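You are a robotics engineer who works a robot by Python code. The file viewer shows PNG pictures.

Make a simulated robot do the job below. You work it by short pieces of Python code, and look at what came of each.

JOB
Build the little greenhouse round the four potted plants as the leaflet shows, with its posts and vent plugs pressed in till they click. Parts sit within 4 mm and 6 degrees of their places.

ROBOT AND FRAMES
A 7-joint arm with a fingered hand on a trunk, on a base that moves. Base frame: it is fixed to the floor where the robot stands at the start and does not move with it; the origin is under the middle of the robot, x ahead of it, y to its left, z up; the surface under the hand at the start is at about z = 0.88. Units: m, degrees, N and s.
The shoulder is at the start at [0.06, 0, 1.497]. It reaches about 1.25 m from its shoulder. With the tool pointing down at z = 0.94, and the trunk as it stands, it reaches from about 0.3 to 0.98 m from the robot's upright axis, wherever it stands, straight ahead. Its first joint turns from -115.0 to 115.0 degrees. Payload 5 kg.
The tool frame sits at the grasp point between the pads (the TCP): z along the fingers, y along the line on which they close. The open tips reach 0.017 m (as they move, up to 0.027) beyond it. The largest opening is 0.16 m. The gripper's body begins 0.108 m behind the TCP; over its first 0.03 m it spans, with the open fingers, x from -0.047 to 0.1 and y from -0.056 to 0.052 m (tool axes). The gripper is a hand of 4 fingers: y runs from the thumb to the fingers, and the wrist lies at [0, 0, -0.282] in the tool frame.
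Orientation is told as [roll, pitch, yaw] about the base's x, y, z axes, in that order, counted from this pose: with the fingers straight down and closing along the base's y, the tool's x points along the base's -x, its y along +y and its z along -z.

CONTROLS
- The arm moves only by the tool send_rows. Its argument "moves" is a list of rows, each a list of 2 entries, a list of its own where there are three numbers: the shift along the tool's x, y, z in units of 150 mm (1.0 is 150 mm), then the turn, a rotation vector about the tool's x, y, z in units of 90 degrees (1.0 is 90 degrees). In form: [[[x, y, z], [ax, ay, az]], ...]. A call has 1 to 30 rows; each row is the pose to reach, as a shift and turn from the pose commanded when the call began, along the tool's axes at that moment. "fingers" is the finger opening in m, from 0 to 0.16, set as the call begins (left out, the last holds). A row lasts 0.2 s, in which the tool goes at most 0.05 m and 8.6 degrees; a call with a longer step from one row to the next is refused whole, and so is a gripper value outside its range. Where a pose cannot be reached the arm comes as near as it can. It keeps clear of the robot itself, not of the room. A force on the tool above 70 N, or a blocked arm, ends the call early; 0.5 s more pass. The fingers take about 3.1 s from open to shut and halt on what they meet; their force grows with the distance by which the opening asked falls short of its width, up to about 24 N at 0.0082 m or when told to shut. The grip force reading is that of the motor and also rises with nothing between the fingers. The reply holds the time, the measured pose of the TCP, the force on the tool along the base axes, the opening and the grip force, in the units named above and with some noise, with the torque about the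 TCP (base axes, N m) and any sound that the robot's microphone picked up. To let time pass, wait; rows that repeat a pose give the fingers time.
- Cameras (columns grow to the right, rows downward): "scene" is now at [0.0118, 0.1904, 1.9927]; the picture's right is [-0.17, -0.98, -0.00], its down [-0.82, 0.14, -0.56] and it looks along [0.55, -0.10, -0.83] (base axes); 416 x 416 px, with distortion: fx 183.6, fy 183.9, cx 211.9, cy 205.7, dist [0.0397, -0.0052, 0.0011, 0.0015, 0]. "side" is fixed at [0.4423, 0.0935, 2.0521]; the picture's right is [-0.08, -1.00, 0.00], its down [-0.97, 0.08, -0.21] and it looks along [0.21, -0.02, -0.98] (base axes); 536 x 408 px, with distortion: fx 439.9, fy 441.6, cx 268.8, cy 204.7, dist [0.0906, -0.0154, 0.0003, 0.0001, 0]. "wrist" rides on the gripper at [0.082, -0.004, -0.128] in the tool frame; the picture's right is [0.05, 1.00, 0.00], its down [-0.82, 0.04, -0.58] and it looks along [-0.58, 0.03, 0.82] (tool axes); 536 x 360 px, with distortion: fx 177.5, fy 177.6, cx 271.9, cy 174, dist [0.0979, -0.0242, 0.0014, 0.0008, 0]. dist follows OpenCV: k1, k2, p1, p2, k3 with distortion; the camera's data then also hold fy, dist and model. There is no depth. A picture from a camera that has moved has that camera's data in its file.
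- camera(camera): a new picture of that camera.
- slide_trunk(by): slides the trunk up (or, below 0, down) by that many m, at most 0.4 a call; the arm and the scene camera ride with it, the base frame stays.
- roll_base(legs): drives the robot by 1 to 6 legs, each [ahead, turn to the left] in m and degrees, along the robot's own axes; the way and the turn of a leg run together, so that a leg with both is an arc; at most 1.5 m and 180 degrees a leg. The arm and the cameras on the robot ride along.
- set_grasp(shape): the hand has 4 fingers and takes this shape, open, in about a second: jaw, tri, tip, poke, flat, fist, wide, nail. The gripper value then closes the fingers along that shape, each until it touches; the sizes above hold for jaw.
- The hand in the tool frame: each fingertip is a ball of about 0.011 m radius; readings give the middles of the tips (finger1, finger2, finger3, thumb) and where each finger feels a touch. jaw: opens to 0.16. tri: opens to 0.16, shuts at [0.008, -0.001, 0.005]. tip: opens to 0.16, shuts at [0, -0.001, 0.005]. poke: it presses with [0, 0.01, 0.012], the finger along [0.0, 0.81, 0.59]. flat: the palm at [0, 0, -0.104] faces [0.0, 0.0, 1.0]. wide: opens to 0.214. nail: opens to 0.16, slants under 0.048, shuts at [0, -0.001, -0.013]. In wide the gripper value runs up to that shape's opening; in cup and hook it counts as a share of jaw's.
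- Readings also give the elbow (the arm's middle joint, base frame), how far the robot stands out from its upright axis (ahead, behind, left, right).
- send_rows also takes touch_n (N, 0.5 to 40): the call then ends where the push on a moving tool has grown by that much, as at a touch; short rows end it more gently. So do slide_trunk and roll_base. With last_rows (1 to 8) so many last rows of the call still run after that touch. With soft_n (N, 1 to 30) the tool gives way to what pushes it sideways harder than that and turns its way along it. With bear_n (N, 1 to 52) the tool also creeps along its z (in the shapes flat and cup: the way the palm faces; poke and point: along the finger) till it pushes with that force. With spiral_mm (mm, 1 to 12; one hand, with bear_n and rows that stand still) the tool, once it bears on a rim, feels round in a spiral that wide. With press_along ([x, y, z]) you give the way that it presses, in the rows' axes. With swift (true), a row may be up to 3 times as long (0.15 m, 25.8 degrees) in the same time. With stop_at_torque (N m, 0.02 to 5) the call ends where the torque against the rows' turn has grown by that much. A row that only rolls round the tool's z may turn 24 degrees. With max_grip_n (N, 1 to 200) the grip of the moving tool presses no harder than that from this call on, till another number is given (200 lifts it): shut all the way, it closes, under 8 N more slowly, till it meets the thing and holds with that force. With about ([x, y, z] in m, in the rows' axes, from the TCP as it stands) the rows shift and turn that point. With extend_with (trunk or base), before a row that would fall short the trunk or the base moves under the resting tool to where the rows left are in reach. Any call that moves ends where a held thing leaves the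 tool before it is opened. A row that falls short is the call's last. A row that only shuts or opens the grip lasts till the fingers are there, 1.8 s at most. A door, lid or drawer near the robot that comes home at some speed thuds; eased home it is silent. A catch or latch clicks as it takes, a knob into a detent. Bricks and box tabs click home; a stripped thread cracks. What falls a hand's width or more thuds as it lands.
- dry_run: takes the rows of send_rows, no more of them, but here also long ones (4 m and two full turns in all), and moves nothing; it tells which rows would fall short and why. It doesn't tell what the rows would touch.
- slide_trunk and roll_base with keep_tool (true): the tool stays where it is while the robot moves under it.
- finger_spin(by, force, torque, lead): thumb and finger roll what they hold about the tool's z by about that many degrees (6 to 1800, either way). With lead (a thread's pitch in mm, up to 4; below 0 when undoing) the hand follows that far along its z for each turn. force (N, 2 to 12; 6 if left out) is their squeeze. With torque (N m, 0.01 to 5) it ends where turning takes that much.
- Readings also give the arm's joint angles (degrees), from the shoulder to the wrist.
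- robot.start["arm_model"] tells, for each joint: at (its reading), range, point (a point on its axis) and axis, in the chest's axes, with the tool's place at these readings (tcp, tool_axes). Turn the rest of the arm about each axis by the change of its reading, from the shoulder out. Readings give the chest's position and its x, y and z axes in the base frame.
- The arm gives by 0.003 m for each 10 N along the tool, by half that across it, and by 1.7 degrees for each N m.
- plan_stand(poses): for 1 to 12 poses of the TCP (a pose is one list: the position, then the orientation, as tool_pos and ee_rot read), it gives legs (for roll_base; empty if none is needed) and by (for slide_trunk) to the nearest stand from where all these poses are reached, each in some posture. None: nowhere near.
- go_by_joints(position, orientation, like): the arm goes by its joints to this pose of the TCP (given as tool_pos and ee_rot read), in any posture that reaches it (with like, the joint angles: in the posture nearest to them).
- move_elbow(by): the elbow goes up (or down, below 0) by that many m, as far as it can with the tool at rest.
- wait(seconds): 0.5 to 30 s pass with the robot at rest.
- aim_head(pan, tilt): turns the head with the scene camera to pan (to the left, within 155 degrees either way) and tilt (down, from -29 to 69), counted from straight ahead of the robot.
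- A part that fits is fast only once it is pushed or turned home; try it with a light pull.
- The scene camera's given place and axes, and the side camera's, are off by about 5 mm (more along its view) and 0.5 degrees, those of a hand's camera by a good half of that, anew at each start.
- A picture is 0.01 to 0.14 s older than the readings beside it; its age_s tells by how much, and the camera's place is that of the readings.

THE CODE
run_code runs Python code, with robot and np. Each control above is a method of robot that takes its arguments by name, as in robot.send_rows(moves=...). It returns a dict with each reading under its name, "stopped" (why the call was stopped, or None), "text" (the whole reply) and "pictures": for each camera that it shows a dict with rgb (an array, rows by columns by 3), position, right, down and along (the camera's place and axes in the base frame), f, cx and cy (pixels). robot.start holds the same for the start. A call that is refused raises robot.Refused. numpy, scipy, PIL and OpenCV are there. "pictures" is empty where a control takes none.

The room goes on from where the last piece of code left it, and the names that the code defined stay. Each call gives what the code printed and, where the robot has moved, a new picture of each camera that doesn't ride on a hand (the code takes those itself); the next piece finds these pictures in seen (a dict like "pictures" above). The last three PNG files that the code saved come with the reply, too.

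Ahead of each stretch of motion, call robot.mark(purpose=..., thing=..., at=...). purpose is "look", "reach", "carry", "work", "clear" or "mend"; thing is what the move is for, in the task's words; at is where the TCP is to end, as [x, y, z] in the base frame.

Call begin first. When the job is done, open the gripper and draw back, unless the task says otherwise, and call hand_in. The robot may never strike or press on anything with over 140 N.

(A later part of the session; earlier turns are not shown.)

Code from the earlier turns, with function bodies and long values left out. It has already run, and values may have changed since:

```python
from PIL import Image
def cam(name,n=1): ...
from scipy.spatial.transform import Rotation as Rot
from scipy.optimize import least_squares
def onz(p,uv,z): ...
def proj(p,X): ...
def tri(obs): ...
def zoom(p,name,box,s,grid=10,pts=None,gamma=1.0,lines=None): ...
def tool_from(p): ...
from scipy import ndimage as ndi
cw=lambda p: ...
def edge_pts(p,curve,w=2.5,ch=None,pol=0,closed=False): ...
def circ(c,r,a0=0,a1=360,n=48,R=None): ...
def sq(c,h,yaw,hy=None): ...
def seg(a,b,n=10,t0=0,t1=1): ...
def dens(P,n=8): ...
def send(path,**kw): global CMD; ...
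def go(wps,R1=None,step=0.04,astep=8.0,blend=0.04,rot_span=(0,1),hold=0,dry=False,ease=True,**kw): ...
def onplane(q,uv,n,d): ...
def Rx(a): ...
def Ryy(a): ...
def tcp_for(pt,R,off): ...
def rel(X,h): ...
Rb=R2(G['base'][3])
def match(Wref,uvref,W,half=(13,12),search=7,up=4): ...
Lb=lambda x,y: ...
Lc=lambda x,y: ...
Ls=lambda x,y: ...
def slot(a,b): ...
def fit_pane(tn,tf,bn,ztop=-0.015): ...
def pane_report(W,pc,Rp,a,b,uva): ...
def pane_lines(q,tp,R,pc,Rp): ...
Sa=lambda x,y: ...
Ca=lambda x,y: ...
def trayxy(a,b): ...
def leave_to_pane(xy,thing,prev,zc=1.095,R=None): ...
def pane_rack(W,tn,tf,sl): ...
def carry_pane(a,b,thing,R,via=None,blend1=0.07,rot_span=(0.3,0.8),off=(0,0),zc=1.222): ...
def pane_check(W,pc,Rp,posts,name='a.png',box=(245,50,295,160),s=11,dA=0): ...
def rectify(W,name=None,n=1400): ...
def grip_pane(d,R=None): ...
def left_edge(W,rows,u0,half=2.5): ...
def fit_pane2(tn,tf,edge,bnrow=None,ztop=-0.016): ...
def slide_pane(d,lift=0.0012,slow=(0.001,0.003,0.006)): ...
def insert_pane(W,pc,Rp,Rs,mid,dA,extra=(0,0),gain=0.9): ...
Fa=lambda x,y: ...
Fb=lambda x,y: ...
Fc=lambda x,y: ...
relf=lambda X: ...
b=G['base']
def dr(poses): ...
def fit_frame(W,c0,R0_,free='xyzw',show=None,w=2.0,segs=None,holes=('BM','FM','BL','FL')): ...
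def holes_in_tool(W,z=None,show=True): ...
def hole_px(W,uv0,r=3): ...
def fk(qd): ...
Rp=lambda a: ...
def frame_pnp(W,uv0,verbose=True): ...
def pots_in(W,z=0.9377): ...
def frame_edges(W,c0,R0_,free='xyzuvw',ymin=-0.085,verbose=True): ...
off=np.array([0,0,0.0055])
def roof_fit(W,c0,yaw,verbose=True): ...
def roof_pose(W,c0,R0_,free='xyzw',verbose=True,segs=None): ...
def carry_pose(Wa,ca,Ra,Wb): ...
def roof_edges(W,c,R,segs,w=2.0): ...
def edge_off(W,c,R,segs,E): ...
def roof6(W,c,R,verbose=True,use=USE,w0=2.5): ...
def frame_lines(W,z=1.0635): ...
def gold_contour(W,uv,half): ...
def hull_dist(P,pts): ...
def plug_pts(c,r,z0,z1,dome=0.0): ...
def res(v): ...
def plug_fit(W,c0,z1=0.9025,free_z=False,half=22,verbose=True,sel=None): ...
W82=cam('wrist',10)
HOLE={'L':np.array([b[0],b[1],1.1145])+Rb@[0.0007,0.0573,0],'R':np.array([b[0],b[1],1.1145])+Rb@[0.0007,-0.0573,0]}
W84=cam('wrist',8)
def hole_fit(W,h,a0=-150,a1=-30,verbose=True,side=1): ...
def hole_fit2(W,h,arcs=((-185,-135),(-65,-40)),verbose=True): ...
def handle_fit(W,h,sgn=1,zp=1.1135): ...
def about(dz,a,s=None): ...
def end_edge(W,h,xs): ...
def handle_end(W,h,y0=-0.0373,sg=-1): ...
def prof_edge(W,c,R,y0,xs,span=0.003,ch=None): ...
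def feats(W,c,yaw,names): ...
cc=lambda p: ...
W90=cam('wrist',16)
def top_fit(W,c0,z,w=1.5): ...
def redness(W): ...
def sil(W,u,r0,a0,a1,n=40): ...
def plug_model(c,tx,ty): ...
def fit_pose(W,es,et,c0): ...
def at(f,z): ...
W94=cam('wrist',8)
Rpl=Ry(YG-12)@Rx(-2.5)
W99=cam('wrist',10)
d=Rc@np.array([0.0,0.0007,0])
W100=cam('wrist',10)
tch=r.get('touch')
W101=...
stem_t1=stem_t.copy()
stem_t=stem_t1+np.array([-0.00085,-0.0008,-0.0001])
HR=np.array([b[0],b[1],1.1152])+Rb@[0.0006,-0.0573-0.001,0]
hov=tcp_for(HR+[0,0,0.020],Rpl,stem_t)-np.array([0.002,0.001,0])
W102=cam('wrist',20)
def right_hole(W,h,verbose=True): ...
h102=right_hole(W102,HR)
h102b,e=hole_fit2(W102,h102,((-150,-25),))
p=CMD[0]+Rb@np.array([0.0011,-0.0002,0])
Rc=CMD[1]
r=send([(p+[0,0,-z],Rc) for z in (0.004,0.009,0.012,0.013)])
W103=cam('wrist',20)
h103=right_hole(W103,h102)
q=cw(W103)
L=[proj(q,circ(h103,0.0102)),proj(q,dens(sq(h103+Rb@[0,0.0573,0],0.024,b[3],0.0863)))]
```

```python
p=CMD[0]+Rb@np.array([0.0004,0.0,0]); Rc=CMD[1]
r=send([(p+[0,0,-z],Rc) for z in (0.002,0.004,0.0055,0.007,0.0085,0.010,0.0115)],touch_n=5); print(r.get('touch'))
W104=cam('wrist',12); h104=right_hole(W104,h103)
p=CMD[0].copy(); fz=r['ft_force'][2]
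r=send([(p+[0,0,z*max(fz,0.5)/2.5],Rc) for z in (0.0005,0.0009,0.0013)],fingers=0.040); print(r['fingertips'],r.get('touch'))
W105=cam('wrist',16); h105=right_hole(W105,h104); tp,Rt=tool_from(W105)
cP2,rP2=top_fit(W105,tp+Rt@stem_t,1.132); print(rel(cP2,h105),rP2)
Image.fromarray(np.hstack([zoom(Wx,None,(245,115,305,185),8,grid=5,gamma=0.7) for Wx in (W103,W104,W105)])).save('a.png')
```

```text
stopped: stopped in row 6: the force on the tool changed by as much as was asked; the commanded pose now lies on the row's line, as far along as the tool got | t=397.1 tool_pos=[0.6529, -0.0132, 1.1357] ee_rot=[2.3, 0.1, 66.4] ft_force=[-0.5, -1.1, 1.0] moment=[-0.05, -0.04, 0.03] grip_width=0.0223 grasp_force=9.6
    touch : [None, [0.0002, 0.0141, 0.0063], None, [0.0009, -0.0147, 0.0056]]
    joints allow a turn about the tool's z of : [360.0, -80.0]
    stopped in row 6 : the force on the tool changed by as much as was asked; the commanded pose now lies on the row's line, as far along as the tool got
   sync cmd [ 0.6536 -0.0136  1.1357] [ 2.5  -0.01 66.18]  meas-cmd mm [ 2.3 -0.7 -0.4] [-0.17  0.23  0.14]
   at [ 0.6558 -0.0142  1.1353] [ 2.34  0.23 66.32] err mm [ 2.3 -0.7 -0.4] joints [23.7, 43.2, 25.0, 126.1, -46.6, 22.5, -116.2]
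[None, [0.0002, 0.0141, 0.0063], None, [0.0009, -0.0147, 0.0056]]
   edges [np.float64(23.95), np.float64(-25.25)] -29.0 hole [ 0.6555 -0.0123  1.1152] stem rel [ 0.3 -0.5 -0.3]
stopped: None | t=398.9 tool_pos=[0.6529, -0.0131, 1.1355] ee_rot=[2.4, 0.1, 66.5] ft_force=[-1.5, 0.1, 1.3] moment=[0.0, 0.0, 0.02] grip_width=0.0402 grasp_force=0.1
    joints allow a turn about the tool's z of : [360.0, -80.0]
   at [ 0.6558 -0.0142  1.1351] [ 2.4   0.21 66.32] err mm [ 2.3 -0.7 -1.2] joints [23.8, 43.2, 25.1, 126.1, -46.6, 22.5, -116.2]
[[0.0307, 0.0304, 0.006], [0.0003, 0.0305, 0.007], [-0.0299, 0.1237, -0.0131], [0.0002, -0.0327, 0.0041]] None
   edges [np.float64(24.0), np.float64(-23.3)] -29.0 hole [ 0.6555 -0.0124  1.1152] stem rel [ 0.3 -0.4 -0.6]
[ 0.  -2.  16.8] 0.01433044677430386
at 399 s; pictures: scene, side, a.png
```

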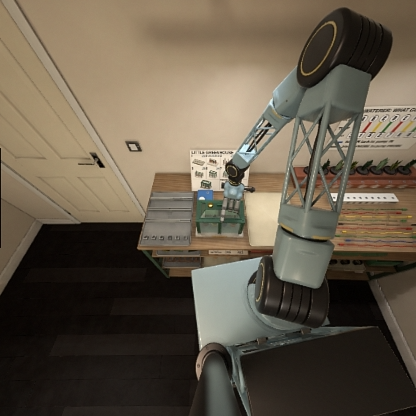

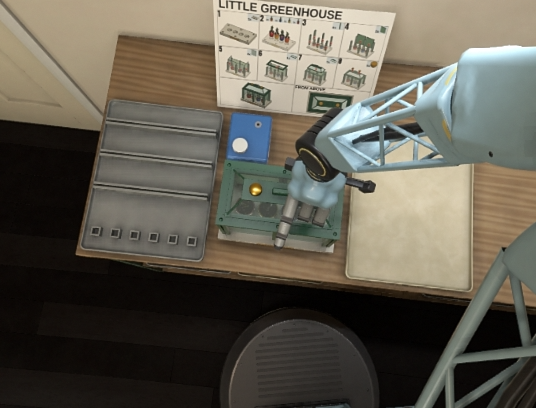

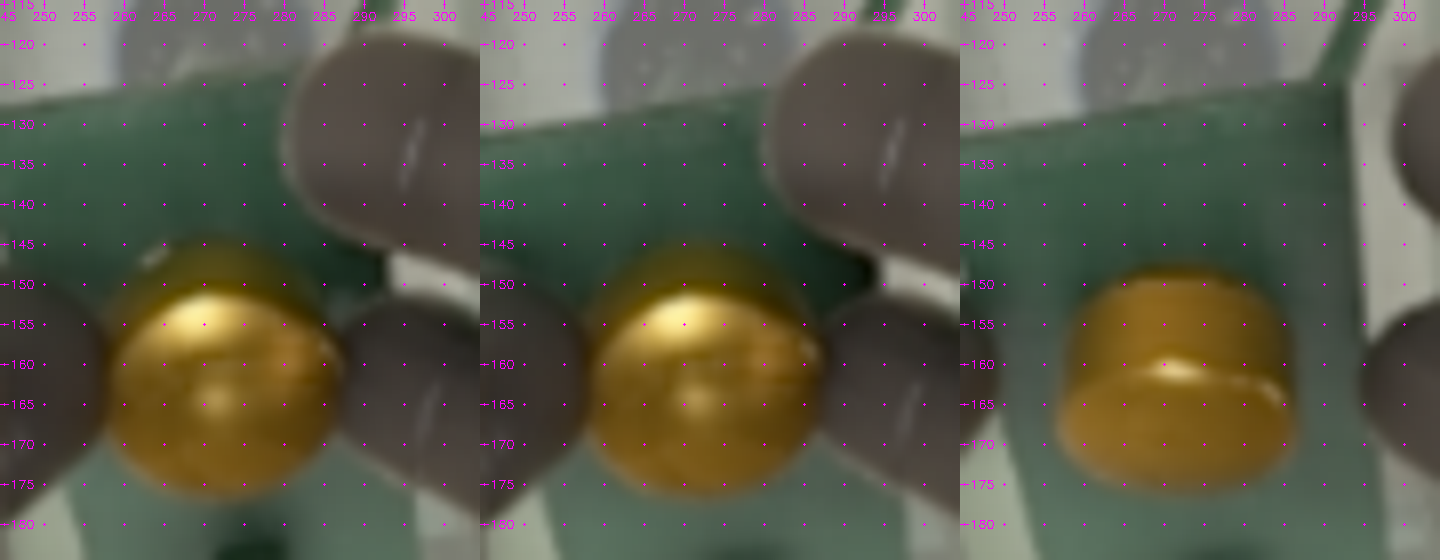

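```python
W105=cam('wrist',32); q=cw(W105)
a1=zoom(W105,None,(250,135,295,185),15,grid=5,gamma=0.55)
def model_lines(q,c,tx,ty,L=0.004,rs=0.0095,h=0.0135,r=0.0136):
    R=Rb@Rot.from_euler('xy',[tx,ty],degrees=True).as_matrix()
    return [proj(q,c+circ([0,0,z],rr,n=60)@R.T) for z,rr in ((0,r),(h,r),(-L,rs))]
es=sil(W105,(272,162),14.5,0,350,48)
et=[]
for u in np.arange(266,284,1.5):
    vs=np.arange(157,166,0.05); g=ndi.map_coordinates(W105['rgb'][...,0],[vs,0*vs+u],order=3); et.append((u,vs[g.argmax()]))
et=np.array(et)
def res(v,h=0.0135,r=0.0134):
    B,T,S_=model_lines(q,h105+Rb@(v[:3]*1e-3),v[3],v[4],h=h,r=r)
    return np.r_[hull_dist(np.vstack([B,T]),es)-0.2,hull_dist(T,et)+0.3]
so=least_squares(res,[0,-1,5,-25,0],loss='soft_l1',f_scale=0.3,diff_step=1e-3); v=so.x; print(v.round(1),np.abs(so.fun).mean())
a2=zoom(W105,None,(250,135,295,185),15,grid=0,gamma=0.55,lines=model_lines(q,h105+Rb@(v[:3]*1e-3),v[3],v[4],r=0.0134)+[proj(q,circ(h105,0.0102))],pts=np.vstack([es[::2],et[::2]]))
Image.fromarray(np.hstack([a1,a2])).save('a.png')
C8=cam('scene',32); zoom(C8,'b.png',(205,185,255,225),22,grid=0,gamma=0.8)
S17=cam('side',16); zoom(S17,'c.png',(275,170,345,230),14,grid=0,gamma=0.8)
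```

```text
[ -0.2   0.6   0.5 -23.3   7.3] 0.25064977846037695
at 399 s; pictures: a.png, b.png, c.png
```

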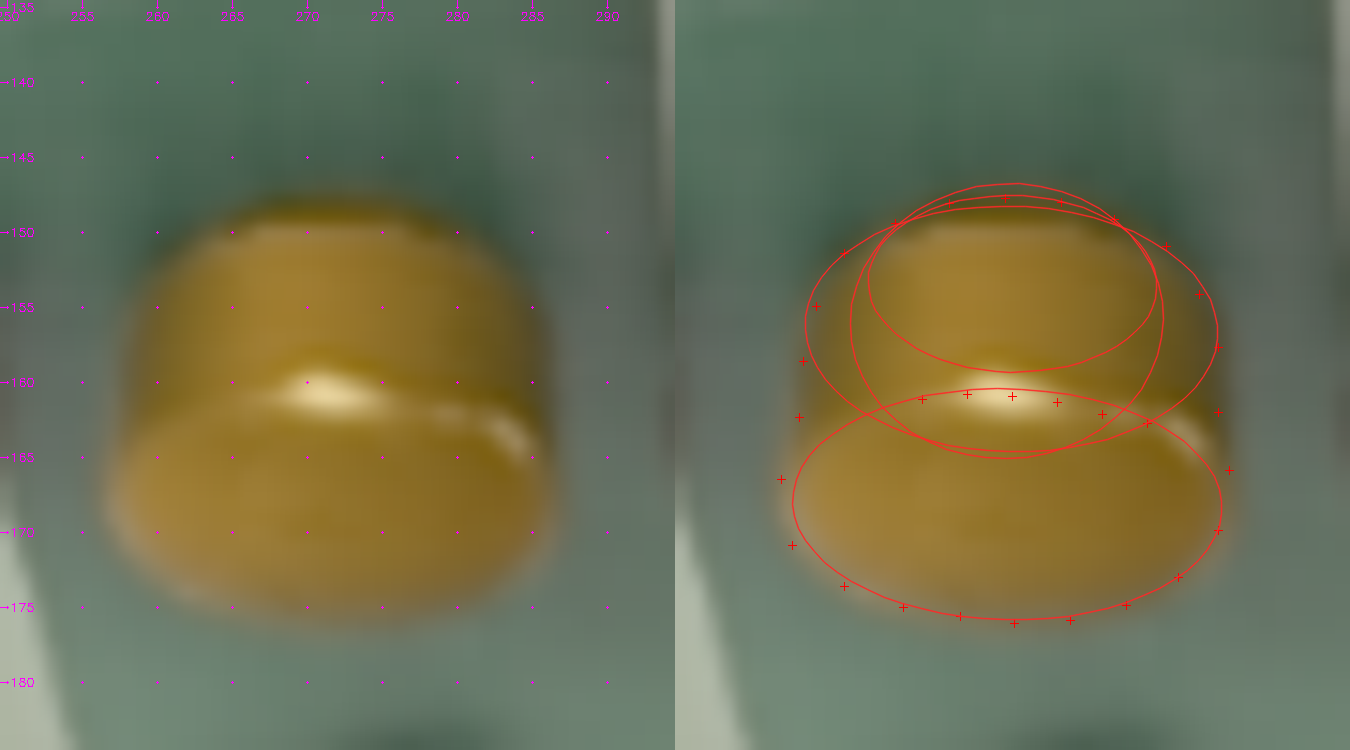

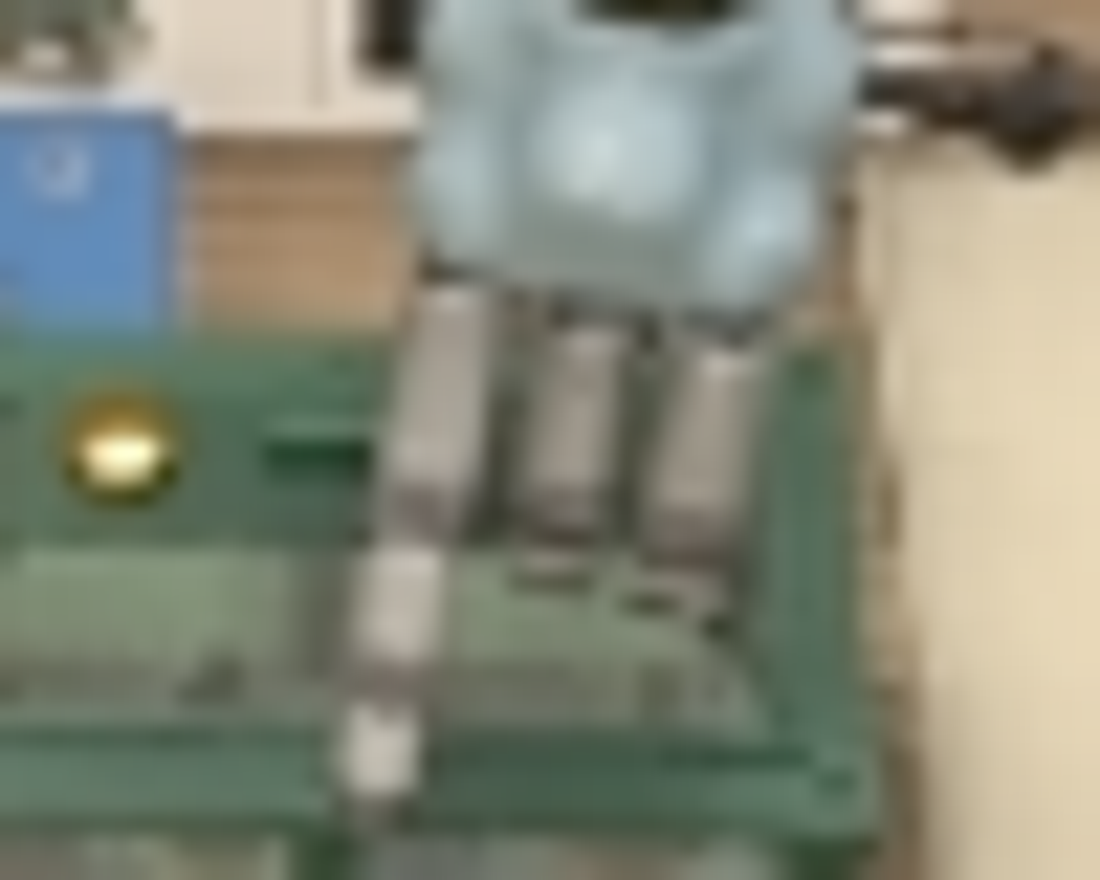

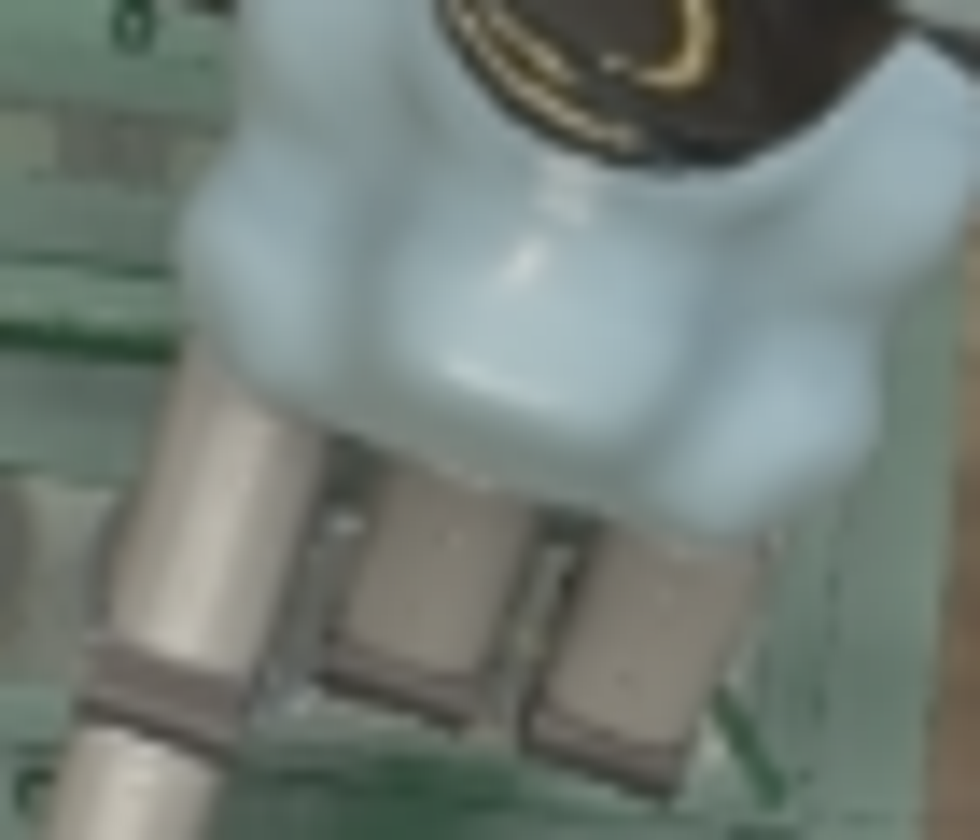

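```python
robot.mark(purpose='mend',thing='vent plug',at=list(CMD[0]+[0.001,0.006,0.002]))
p0,R0c=CMD[0].copy(),CMD[1].copy(); g0=p0+R0c@off
es_=-R0c[:,0].copy(); es_[2]=0; es_/=np.linalg.norm(es_)
path=[]
for f in (0.2,0.5,0.8,1.0):
    R_=R0c@Ryy(22*f); g=g0+es_*0.0042*f+np.array([0,0,0.0016*min(1,2*f)]); path.append((g-R_@off,R_))
r=send(path); print(r['fingertips'],r.get('touch'))
W106=cam('wrist',32); h106=right_hole(W106,h105)
q=cw(W106)
Image.fromarray(np.hstack([zoom(W90,None,(245,115,305,190),11,grid=5,gamma=0.6),zoom(W106,None,(245,115,305,190),11,grid=5,gamma=0.6,lines=[proj(q,dens(sq(h106+Rb@[0,0.0573,0],0.024,b[3],0.0863)))])])).save('a.png')
```

```text
stopped: None | t=400.1 tool_pos=[0.6567, -0.0072, 1.1374] ee_rot=[2.4, 22.0, 66.9] ft_force=[-0.6, 0.1, 0.2] moment=[-0.01, -0.01, -0.02] grip_width=0.0402 grasp_force=0.0
    joints allow a turn about the tool's z of : [360.0, -80.0]
   at [ 0.6581 -0.0067  1.1377] [ 2.37 22.06 66.82] err mm [2.  1.1 0.3] joints [6.3, 45.9, 17.8, 118.6, -47.7, 42.6, -105.5]
[[0.0307, 0.0304, 0.006], [0.0003, 0.0305, 0.007], [-0.029, 0.1201, -0.0111], [0.0002, -0.0327, 0.0041]] None
   edges [np.float64(23.95), np.float64(-23.2)] -28.35 hole [ 0.6552 -0.0093  1.1152] stem rel [ 0.3 -3.1  3.1]
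at 400 s; pictures: scene, side, a.png
```

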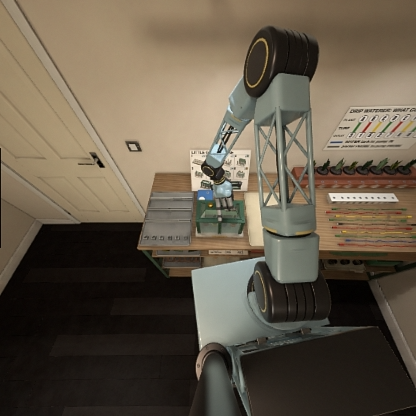

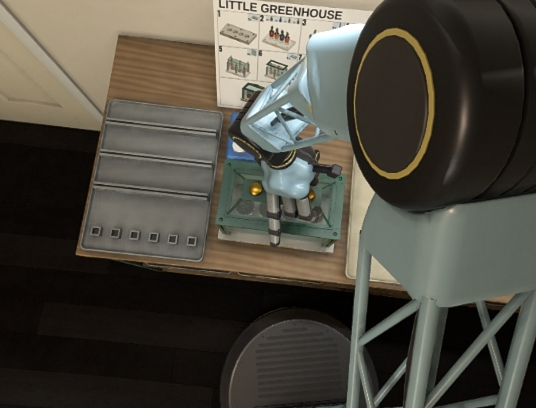

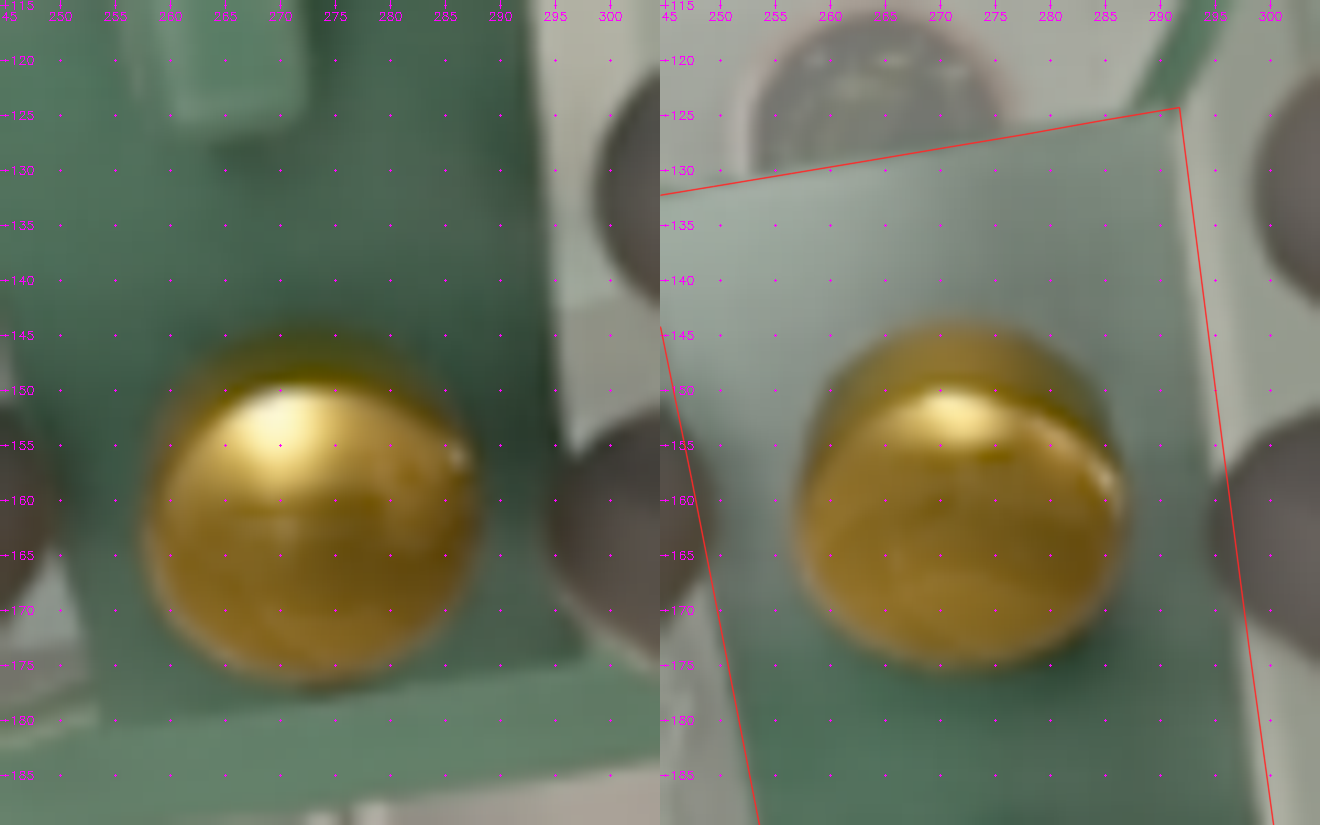

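```python
h106=right_hole(W106,h106)
qa=cw(W105); qb=cw(W106); qb['position']=qb['position']+(h105-h106)
# reference edges as read in earlier pictures: near bottom edge, top near edge, far edge
for nm,ua,ub in (('near bottom',(271.5,149.3),(271.8,143.4)),('top near',(271.5,160.7),(271.8,150.3)),('far',(271.7,176.2),(271.6,175.9))):
    X,e=tri([(qa,ua),(qb,ub)]); tp,Rt=tool_from(W106); print(nm,rel(X,h105),'in tool',((X-(h105-h106)-tp)@Rt*1e3).round(1))
q=cw(W84); tp,Rt=tool_from(W84)
for nm,uv,z in (('near bottom',(272.5,143.5),0.0205-0.0035),('top near',(272.5,150.0),0.0036),('far',(272.5,175.4),0.0036)):
    X=onplane(q,uv,Rt[:,2],Rt[:,2]@tp+z); print('first grip',nm,((X-tp)@Rt*1e3).round(1))
def width(W,v0,v1):
    g=W['rgb']; out=[]
    for v in range(v0,v1):
        rr=(g[v,:,0]-g[v,:,2])/(g[v,:,0]+g[v,:,2]+10); u=np.arange(250,295,0.05); f=ndi.map_coordinates(rr,[u],order=3); lo=np.median(f[:40]); hi=np.percentile(f,80); k=np.where(f>(lo+hi)/2)[0]; out.append(u[k[-1]]-u[k[0]])
    return np.round(out,1)
print(width(W106,158,168),width(W82,158,168),width(W99,158,168),width(W94,154,164))
```

```text
edges [np.float64(24.0), np.float64(-23.0)] -29.0 hole [ 0.6551 -0.0093  1.1152] stem rel [ 0.4 -3.1  3.1]
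near bottom [ -1.6 -15.5  15.6] in tool [15.  -0.4 13.5]
top near [ -0.3 -10.6  26. ] in tool [14.2 -0.2  2. ]
far [ 3.1 14.8 12.3] in tool [-14.6   1.3   5.1]
first grip near bottom [13.3  0.2 17. ]
first grip top near [13.7  0.2  3.6]
first grip far [-12.9   1.7   3.6]
[28.4 28.9 28.8 29.  29.3 29.2 28.9 28.5 27.7 26.8] [28.  28.5 28.6 29.  29.1 29.1 29.2 29.  28.5 27.8] [27.8 28.2 28.5 29.2 29.4 29.3 29.2 28.8 28.1 27.5] [28.7 29.1 28.6 28.9 29.1 29.2 29.  28.8 28.4 27.9]
at 400 s; pictures: none, as the robot has not moved
```

```python
p=CMD[0].copy(); Rc=CMD[1]; d=Rc@np.array([0.0007,0.0002,0])
r=send([(p+d*f,Rc) for f in (0.5,0.9,1.0,1.1)],fingers=0.015,max_grip_n=9)
print(r['fingertips'],r.get('touch'))
W107=cam('wrist',16); h107=right_hole(W107,h106)
Image.fromarray(np.hstack([zoom(Wx,None,(245,115,305,190),8,grid=5,gamma=0.6) for Wx in (W103,W106,W107)])).save('a.png')
```

```text
stopped: None | t=401.8 tool_pos=[0.6558, -0.0076, 1.1382] ee_rot=[2.4, 22.1, 66.9] ft_force=[0.2, 0.9, -0.5] moment=[0.03, 0.0, -0.01] grip_width=0.0198 grasp_force=9.6
    touch : [None, [-0.0005, 0.0147, 0.0057], None, [0.0003, -0.0132, 0.0043]]
    joints allow a turn about the tool's z of : [360.0, -80.0]
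   at [ 0.6578 -0.0086  1.138 ] [ 2.45 22.11 66.77] err mm [ 2.2 -0.2  0.2] joints [6.3, 45.9, 17.8, 118.6, -47.8, 42.6, -105.5]
[[0.0298, 0.0133, 0.0051], [-0.0001, 0.0235, 0.0072], [-0.0293, 0.104, -0.0002], [-0.0005, -0.0227, 0.0032]] [None, [-0.0005, 0.0147, 0.0057], None, [0.0003, -0.0132, 0.0043]]
   edges [np.float64(24.799999999999997), np.float64(-25.3)] -29.0 hole [ 0.6543 -0.0099  1.1152] stem rel [ 1.1 -4.2  3.4]
at 402 s; pictures: scene, side, a.png
```

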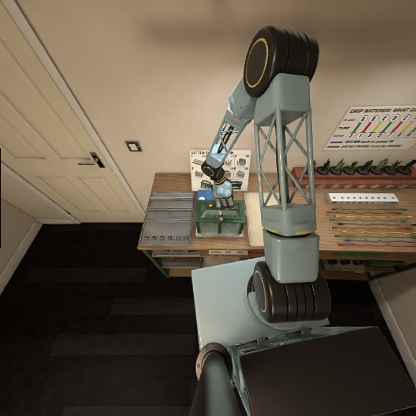

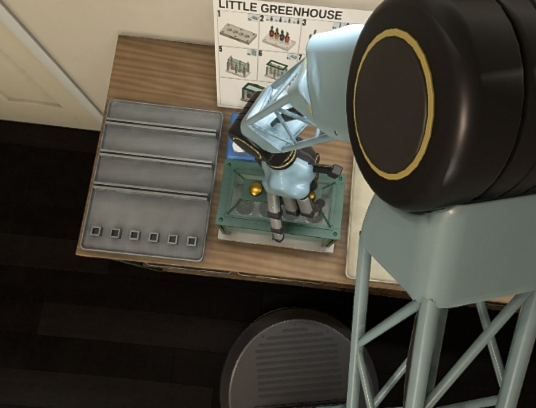

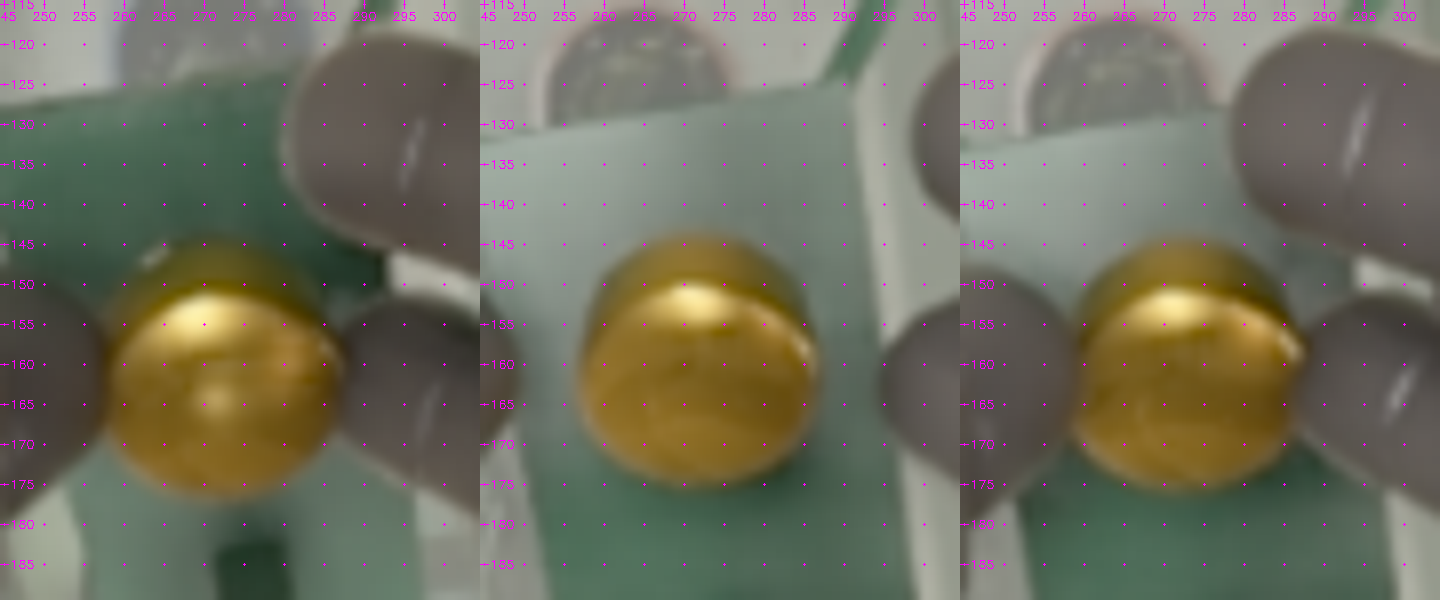

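```python
p=CMD[0].copy(); Rc=CMD[1]; up_=-Rc[:,2]
r=send([(p+up_*0.0001,Rc),(p+up_*0.0002,Rc),(p+up_*0.0012,Rc),(p+up_*0.0023,Rc)],fingers=0.034); print(r.get('touch'))
W108=cam('wrist',12); h108=right_hole(W108,h107)
zoom(W108,'b.png',(245,115,305,190),8,grid=5,gamma=0.6)
def edges_v(W,u=272):
    col=W['rgb'][:,u-1:u+2].mean(1); v=np.arange(138,182,0.05); f=np.array([ndi.map_coordinates(col[:,k],[v],order=3) for k in range(3)]); sat=(f[0]-f[2])/(f[0]+f[2]+10); d=np.gradient(sat); dr=np.gradient(f[0])
    a=v[(v<147.5)][d[v<147.5].argmax()]; m=(v>a+3)&(v<a+10); t=v[m][dr[m].argmax()]; m=v>169; fa=v[m][d[m].argmin()]
    return round(a,2),round(t,2),round(fa,2)
print([edges_v(Wx) for Wx in (W84,W101,W106,W107,W108)])
```

```text
stopped: None | t=404.0 tool_pos=[0.6554, -0.0083, 1.14] ee_rot=[2.4, 22.1, 66.9] ft_force=[0.8, 0.0, 0.0] moment=[0.04, 0.01, -0.01] grip_width=0.0344 grasp_force=0.0
    joints allow a turn about the tool's z of : [360.0, -80.0]
   at [ 0.6576 -0.0072  1.1397] [ 2.51 22.02 66.81] err mm [ 1.6  0.4 -0.2] joints [6.3, 45.7, 17.9, 118.7, -47.7, 42.7, -105.5]
None
   edges [np.float64(24.1), np.float64(-26.2)] -29.0 hole [ 0.655  -0.0092  1.1152] stem rel [ 0.1 -3.7  5. ]
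[(np.float64(144.45), np.float64(150.75), np.float64(174.5)), (np.float64(145.45), np.float64(151.85), np.float64(175.9)), (np.float64(144.25), np.float64(150.45), np.float64(175.8)), (np.float64(144.75), np.float64(151.25), np.float64(176.15)), (np.float64(144.6), np.float64(151.3), np.float64(175.65))]
at 404 s; pictures: scene, side, b.png
```

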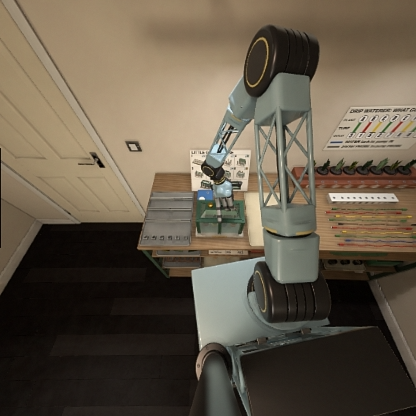

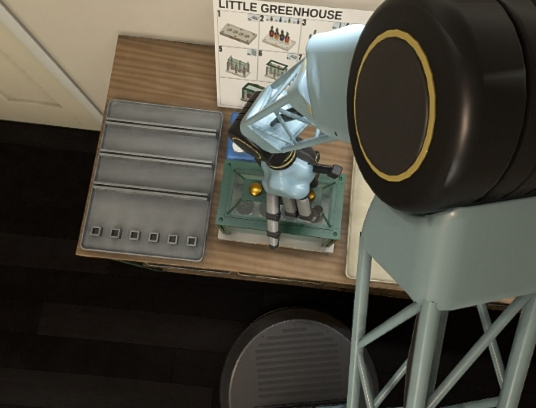

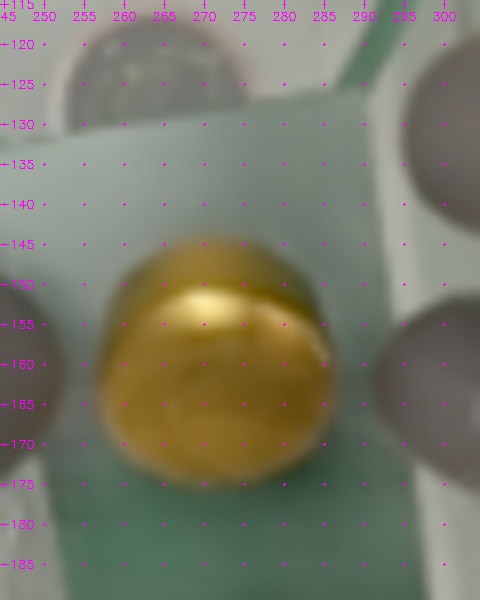

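```python
p=CMD[0].copy(); Rc=CMD[1]; d=Rc@np.array([-0.0014,0.0,0])
r=send([(p+d*f,Rc) for f in (0.7,1.0,1.02,1.04)],fingers=0.015,max_grip_n=9)
print(r['fingertips'],r.get('touch'))
W109=cam('wrist',16); h109=right_hole(W109,h108); print(edges_v(W109))
Image.fromarray(np.hstack([zoom(Wx,None,(245,115,305,190),8,grid=5,gamma=0.6) for Wx in (W107,W108,W109)])).save('a.png')
```

```text
stopped: None | t=405.3 tool_pos=[0.6554, -0.0058, 1.1399] ee_rot=[2.4, 22.1, 66.9] ft_force=[0.0, 0.1, 0.4] moment=[-0.03, 0.0, 0.04] grip_width=0.0224 grasp_force=8.8
    touch : [None, [0.0001, 0.0154, 0.0062], None, [-0.0001, -0.0122, 0.0056]]
    joints allow a turn about the tool's z of : [360.0, -80.0]
   at [ 0.6577 -0.0051  1.1377] [ 2.42 22.07 66.82] err mm [ 1.1  1.3 -1.6] joints [6.2, 45.8, 17.9, 118.5, -47.6, 42.8, -105.4]
[[0.0298, 0.0153, 0.0044], [0.0008, 0.0243, 0.0076], [-0.0296, 0.1132, -0.0058], [0.0, -0.0225, 0.0034]] [None, [0.0001, 0.0154, 0.0062], None, [-0.0001, -0.0122, 0.0056]]
   edges [np.float64(24.05), np.float64(-26.4)] -28.9 hole [ 0.6541 -0.009   1.1152] stem rel [ 0.8 -1.7  3.1]
(np.float64(144.3), np.float64(151.25), np.float64(174.7))
at 405 s; pictures: scene, side, a.png
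```

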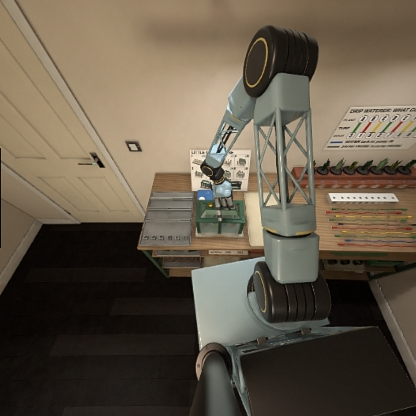

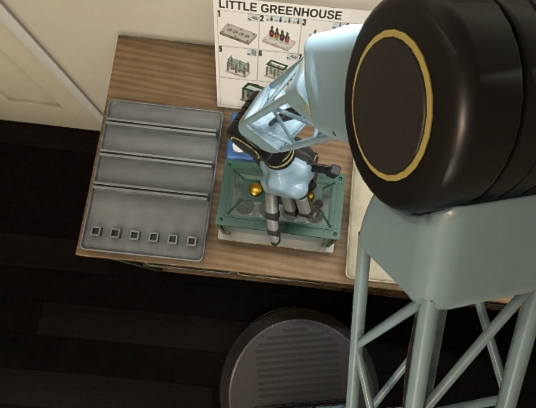

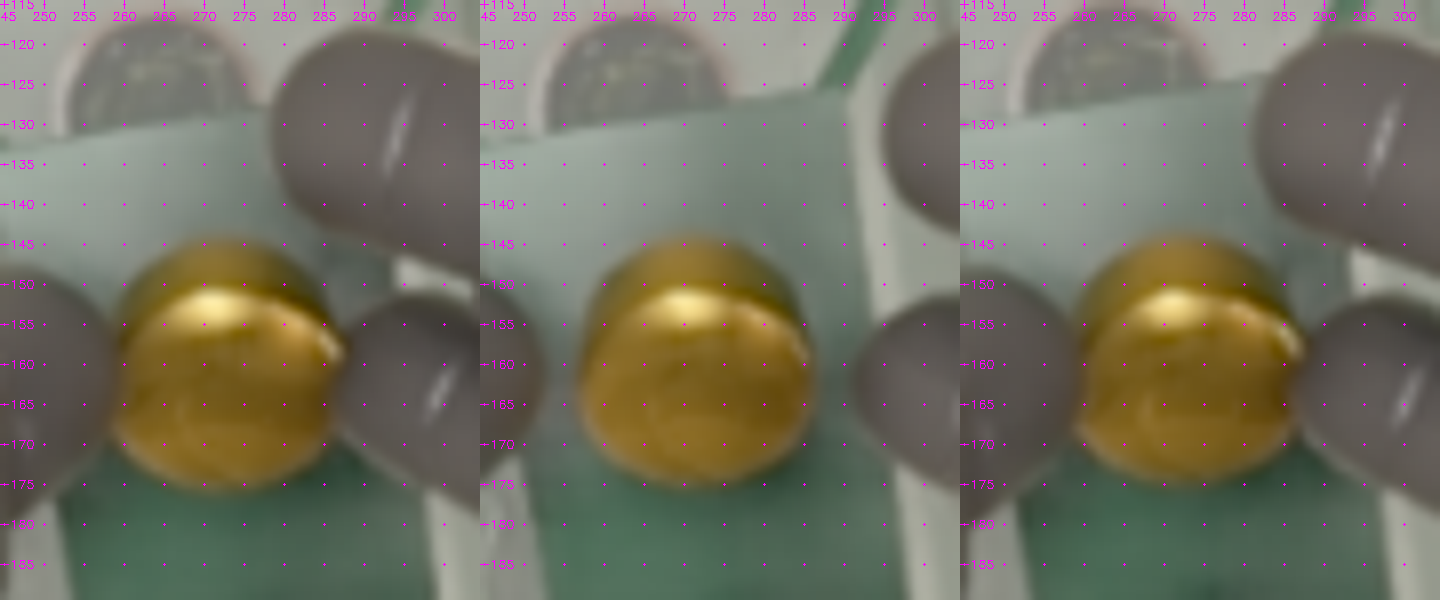

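```python
p0,R0c=CMD[0].copy(),CMD[1].copy()
stem_t=np.array([0.0002,0.0010,0.0226])
Rup=Rpl@Ryy(-4.5)
s_now=p0+R0c@stem_t
s_tar=np.array([0.6552,-0.0120,1.1158+0.007])-np.array([0.0019,-0.0002,-0.0008])
rv=Rot.from_matrix(R0c.T@Rup).as_rotvec()
path=[]
for f,fs,dz in ((0.0,0.0,0.003),(0.1,0.2,0.0055),(0.38,0.5,0.004),(0.68,0.8,0.002),(0.92,1.0,0.0008),(1.0,1.0,0.0)):
    R_=R0c@Rot.from_rotvec(rv*f).as_matrix(); s=s_now+(s_tar-s_now)*fs+[0,0,dz]; path.append((s-R_@stem_t,R_))
print(s_now,s_tar)
r=send(path); print(r['fingertips'],r.get('touch'))
W110=cam('wrist',24); h110=right_hole(W110,h105); print(edges_v(W110))
q=cw(W110); tp,Rt=tool_from(W110); sw=tp+Rt@stem_t
L=[proj(q,circ(h110,0.0102)),proj(q,dens(sq(h110+Rb@[0,0.0573,0],0.024,b[3],0.0863))),proj(q,circ(sw+[0,0,0.0035],0.0134)),proj(q,circ(sw+[0,0,0.0169],0.0134))]
Image.fromarray(np.hstack([zoom(W110,None,(245,115,305,190),11,grid=5,gamma=0.6),zoom(W110,None,(245,115,305,190),11,grid=0,gamma=0.6,lines=L)])).save('a.png')
```

```text
[ 0.6513 -0.0135  1.1185] [ 0.6533 -0.0118  1.1236]
stopped: None | t=407.0 tool_pos=[0.6551, -0.0143, 1.148] ee_rot=[2.4, -4.6, 66.1] ft_force=[0.0, 0.6, 0.0] moment=[0.01, -0.03, -0.02] grip_width=0.0221 grasp_force=8.7
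    touch : [None, [0.0005, 0.0148, 0.0072], None, [0.0007, -0.0113, 0.0049]]
    joints allow a turn about the tool's z of : [360.0, -70.0]
   at [ 0.6568 -0.015   1.1464] [ 2.3  -4.54 66.08] err mm [ 2.4 -0.9  0.3] joints [29.2, 42.6, 28.5, 127.3, -43.9, 20.1, -121.1]
[[0.0298, 0.0153, 0.0044], [-0.0002, 0.0233, 0.0069], [-0.0302, 0.0982, 0.004], [-0.0002, -0.0217, 0.0024]] [None, [0.0005, 0.0148, 0.0072], None, [0.0007, -0.0113, 0.0049]]
   edges [np.float64(24.05), np.float64(-26.15)] -29.0 hole [ 0.6546 -0.0128  1.1152] stem rel [1.1 0.3 8.7]
(np.float64(144.7), np.float64(151.35), np.float64(174.3))
at 407 s; pictures: scene, side, a.png
```

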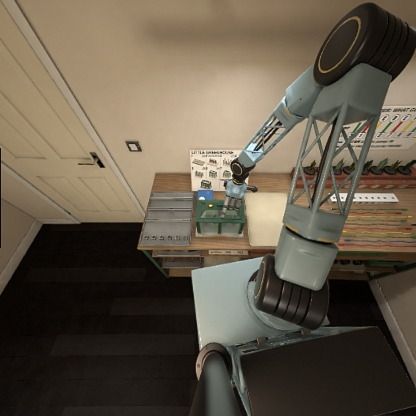

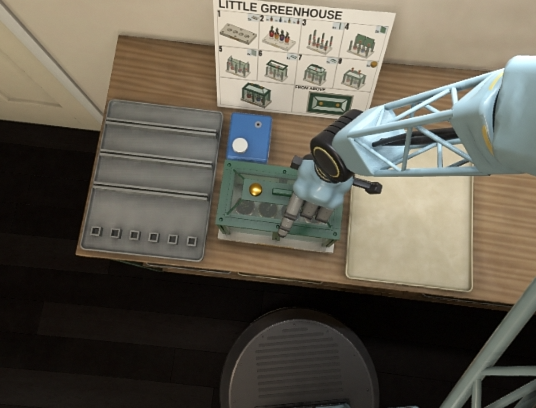

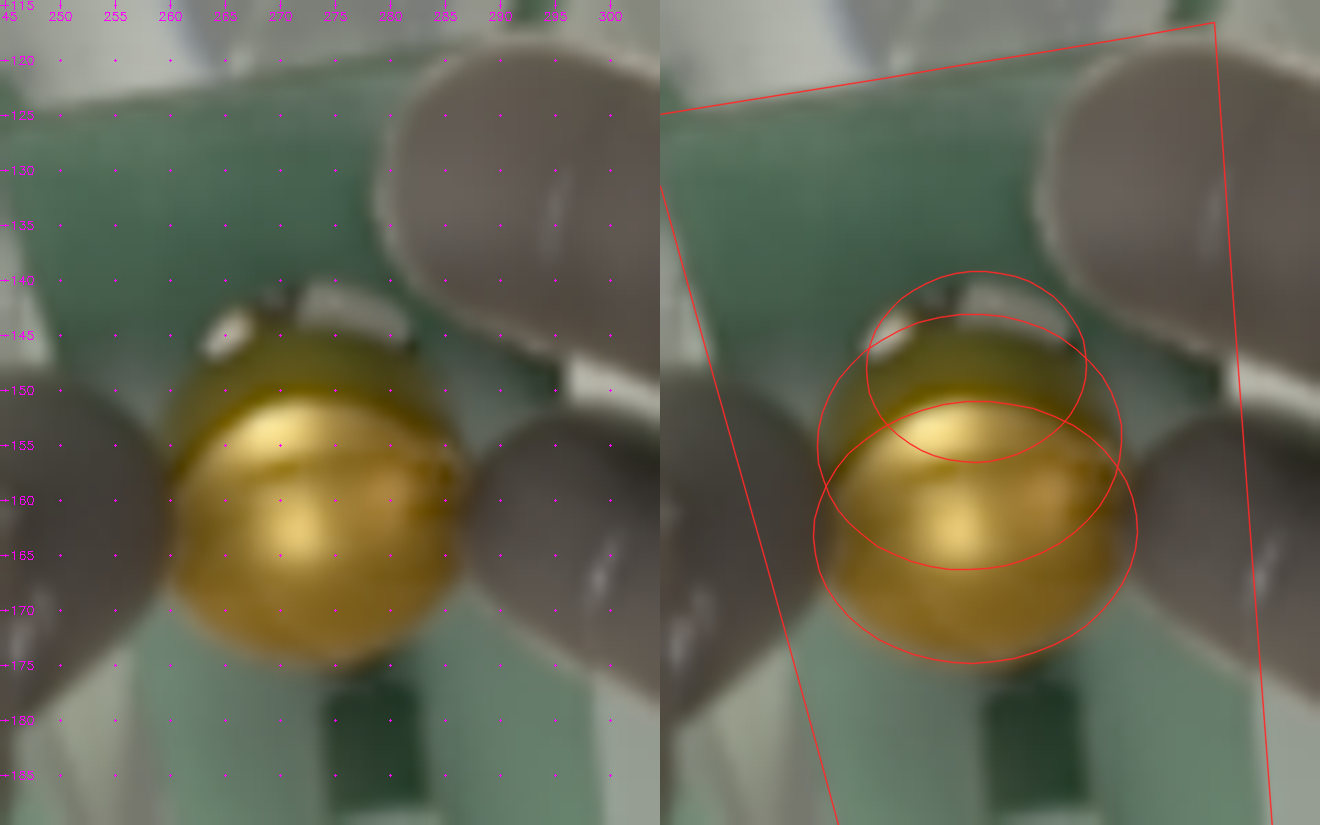

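```python
robot.mark(purpose='work',thing='vent plug',at=[CMD[0][0],CMD[0][1],1.133])
p0,R0c=CMD[0].copy(),CMD[1].copy(); stem_t=np.array([-0.0005,0.0010,0.0226]); s0=p0+R0c@stem_t+Rb@np.array([-0.0006,-0.0006,0])
Rin=R0c@Ryy(1.5)@Rx(1.8)
path=[(s0-[0,0,z]-Rin@stem_t,Rin) for z in (0.001,0.003,0.005)]
r=send(path); print(r.get('touch'))
W111=cam('wrist',16); h111=right_hole(W111,h110); print(edges_v(W111))
tp,Rt=tool_from(W111); e=rel(tp+Rt@stem_t,h111+Rb@[0.0005,0.0008,0]); print('stem rel hole',e)
zoom(W111,'a.png',(245,115,305,190),10,grid=5,gamma=0.6)
```

```text
stopped: None | t=408.1 tool_pos=[0.653, -0.015, 1.142] ee_rot=[0.7, -3.1, 66.0] ft_force=[-0.5, 0.2, 0.3] moment=[0.01, -0.02, 0.01] grip_width=0.0217 grasp_force=9.3
    touch : [None, [-0.0003, 0.0149, 0.0069], None, [0.0002, -0.012, 0.0058]]
    joints allow a turn about the tool's z of : [360.0, -80.0]
   at [ 0.6555 -0.0145  1.1412] [ 0.66 -3.09 66.04] err mm [ 2.1 -0.8  0.1] joints [24.8, 41.6, 24.4, 128.1, -46.2, 17.9, -117.3]
[None, [-0.0003, 0.0149, 0.0069], None, [0.0002, -0.012, 0.0058]]
   edges [np.float64(24.0), np.float64(-26.2)] -29.0 hole [ 0.6553 -0.0131  1.1152] stem rel [-0.5  0.6  3.5]
(np.float64(143.85), np.float64(151.25), np.float64(174.6))
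stem rel hole [-1.  -0.2  3.5]
at 408 s; pictures: scene, side, a.png
```

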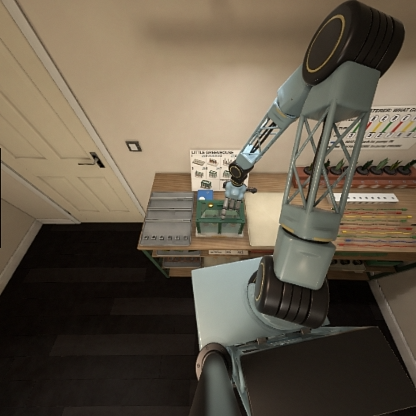

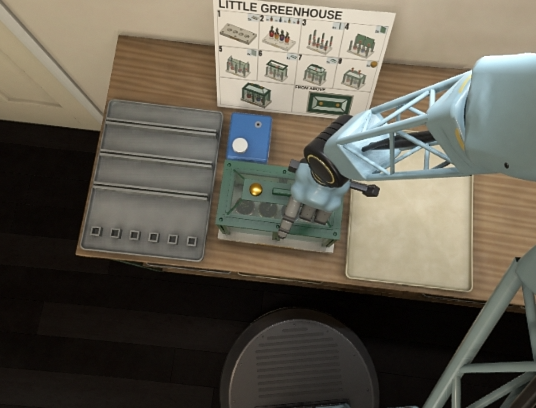

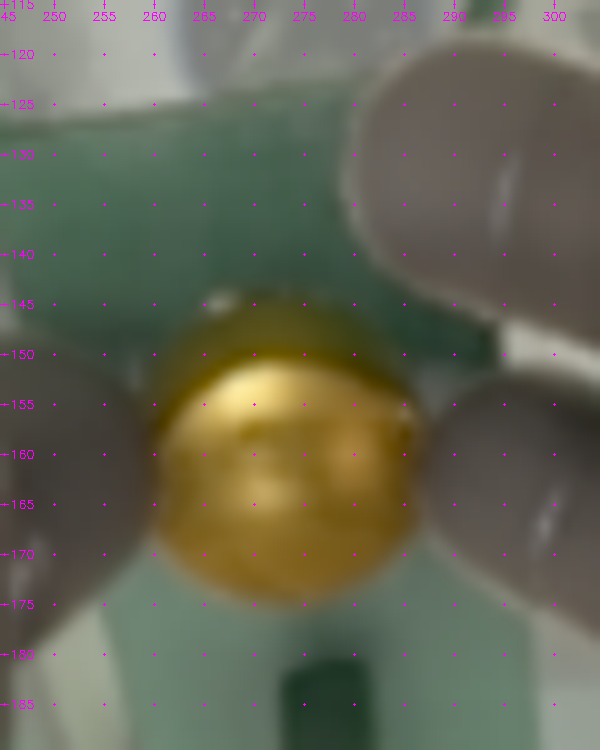

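```python
p=CMD[0]+Rb@np.array([0.0008,0.0002,0]); Rc=CMD[1]
r=send([(p+[0,0,-z],Rc) for z in (0.0008,0.002,0.0032,0.0044,0.0056,0.0068,0.008,0.0092,0.0104,0.0116,0.0128)],touch_n=14); print(r['fingertips'],r.get('touch'))
W112=cam('wrist',16); h112=right_hole(W112,h111); print(edges_v(W112))
Image.fromarray(np.hstack([zoom(Wx,None,(245,115,305,190),10,grid=5,gamma=0.6) for Wx in (W111,W112)])).save('a.png')
```

```text
stopped: stopped in row 11: the force on the tool changed by as much as was asked; the commanded pose now lies on the row's line, as far along as the tool got | t=410.9 tool_pos=[0.6546, -0.015, 1.1352] ee_rot=[0.5, -3.1, 66.0] ft_force=[-0.7, 0.1, 2.0] moment=[0.05, 0.01, 0.01] grip_width=0.0198 grasp_force=8.9
    touch : [None, [0.0, 0.0158, 0.0069], None, [-0.0005, -0.0122, 0.0056]]
    joints allow a turn about the tool's z of : [360.0, -80.0]
    stopped in row 11 : the force on the tool changed by as much as was asked; the commanded pose now lies on the row's line, as far along as the tool got
   sync cmd [ 0.6547 -0.0137  1.1351] [ 0.71 -2.99 66.04]  meas-cmd mm [ 1.4 -0.8 -0. ] [-0.24  0.03 -0.05]
   at [ 0.656  -0.0146  1.1351] [ 0.47 -2.95 65.99] err mm [ 1.4 -0.8 -0. ] joints [23.8, 42.2, 23.3, 127.9, -47.0, 17.1, -116.5]
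[[0.029, 0.0142, 0.0047], [-0.0001, 0.0247, 0.0067], [-0.0302, 0.0982, 0.004], [0.0002, -0.0222, 0.0039]] [None, [0.0, 0.0158, 0.0069], None, [-0.0005, -0.0122, 0.0056]]
   edges [np.float64(24.05), np.float64(-23.55)] -29.0 hole [ 0.655  -0.0128  1.1152] stem rel [ 0.5  0.4 -2.6]
(np.float64(144.8), np.float64(151.15), np.float64(174.45))
at 411 s; pictures: scene, side, a.png
```

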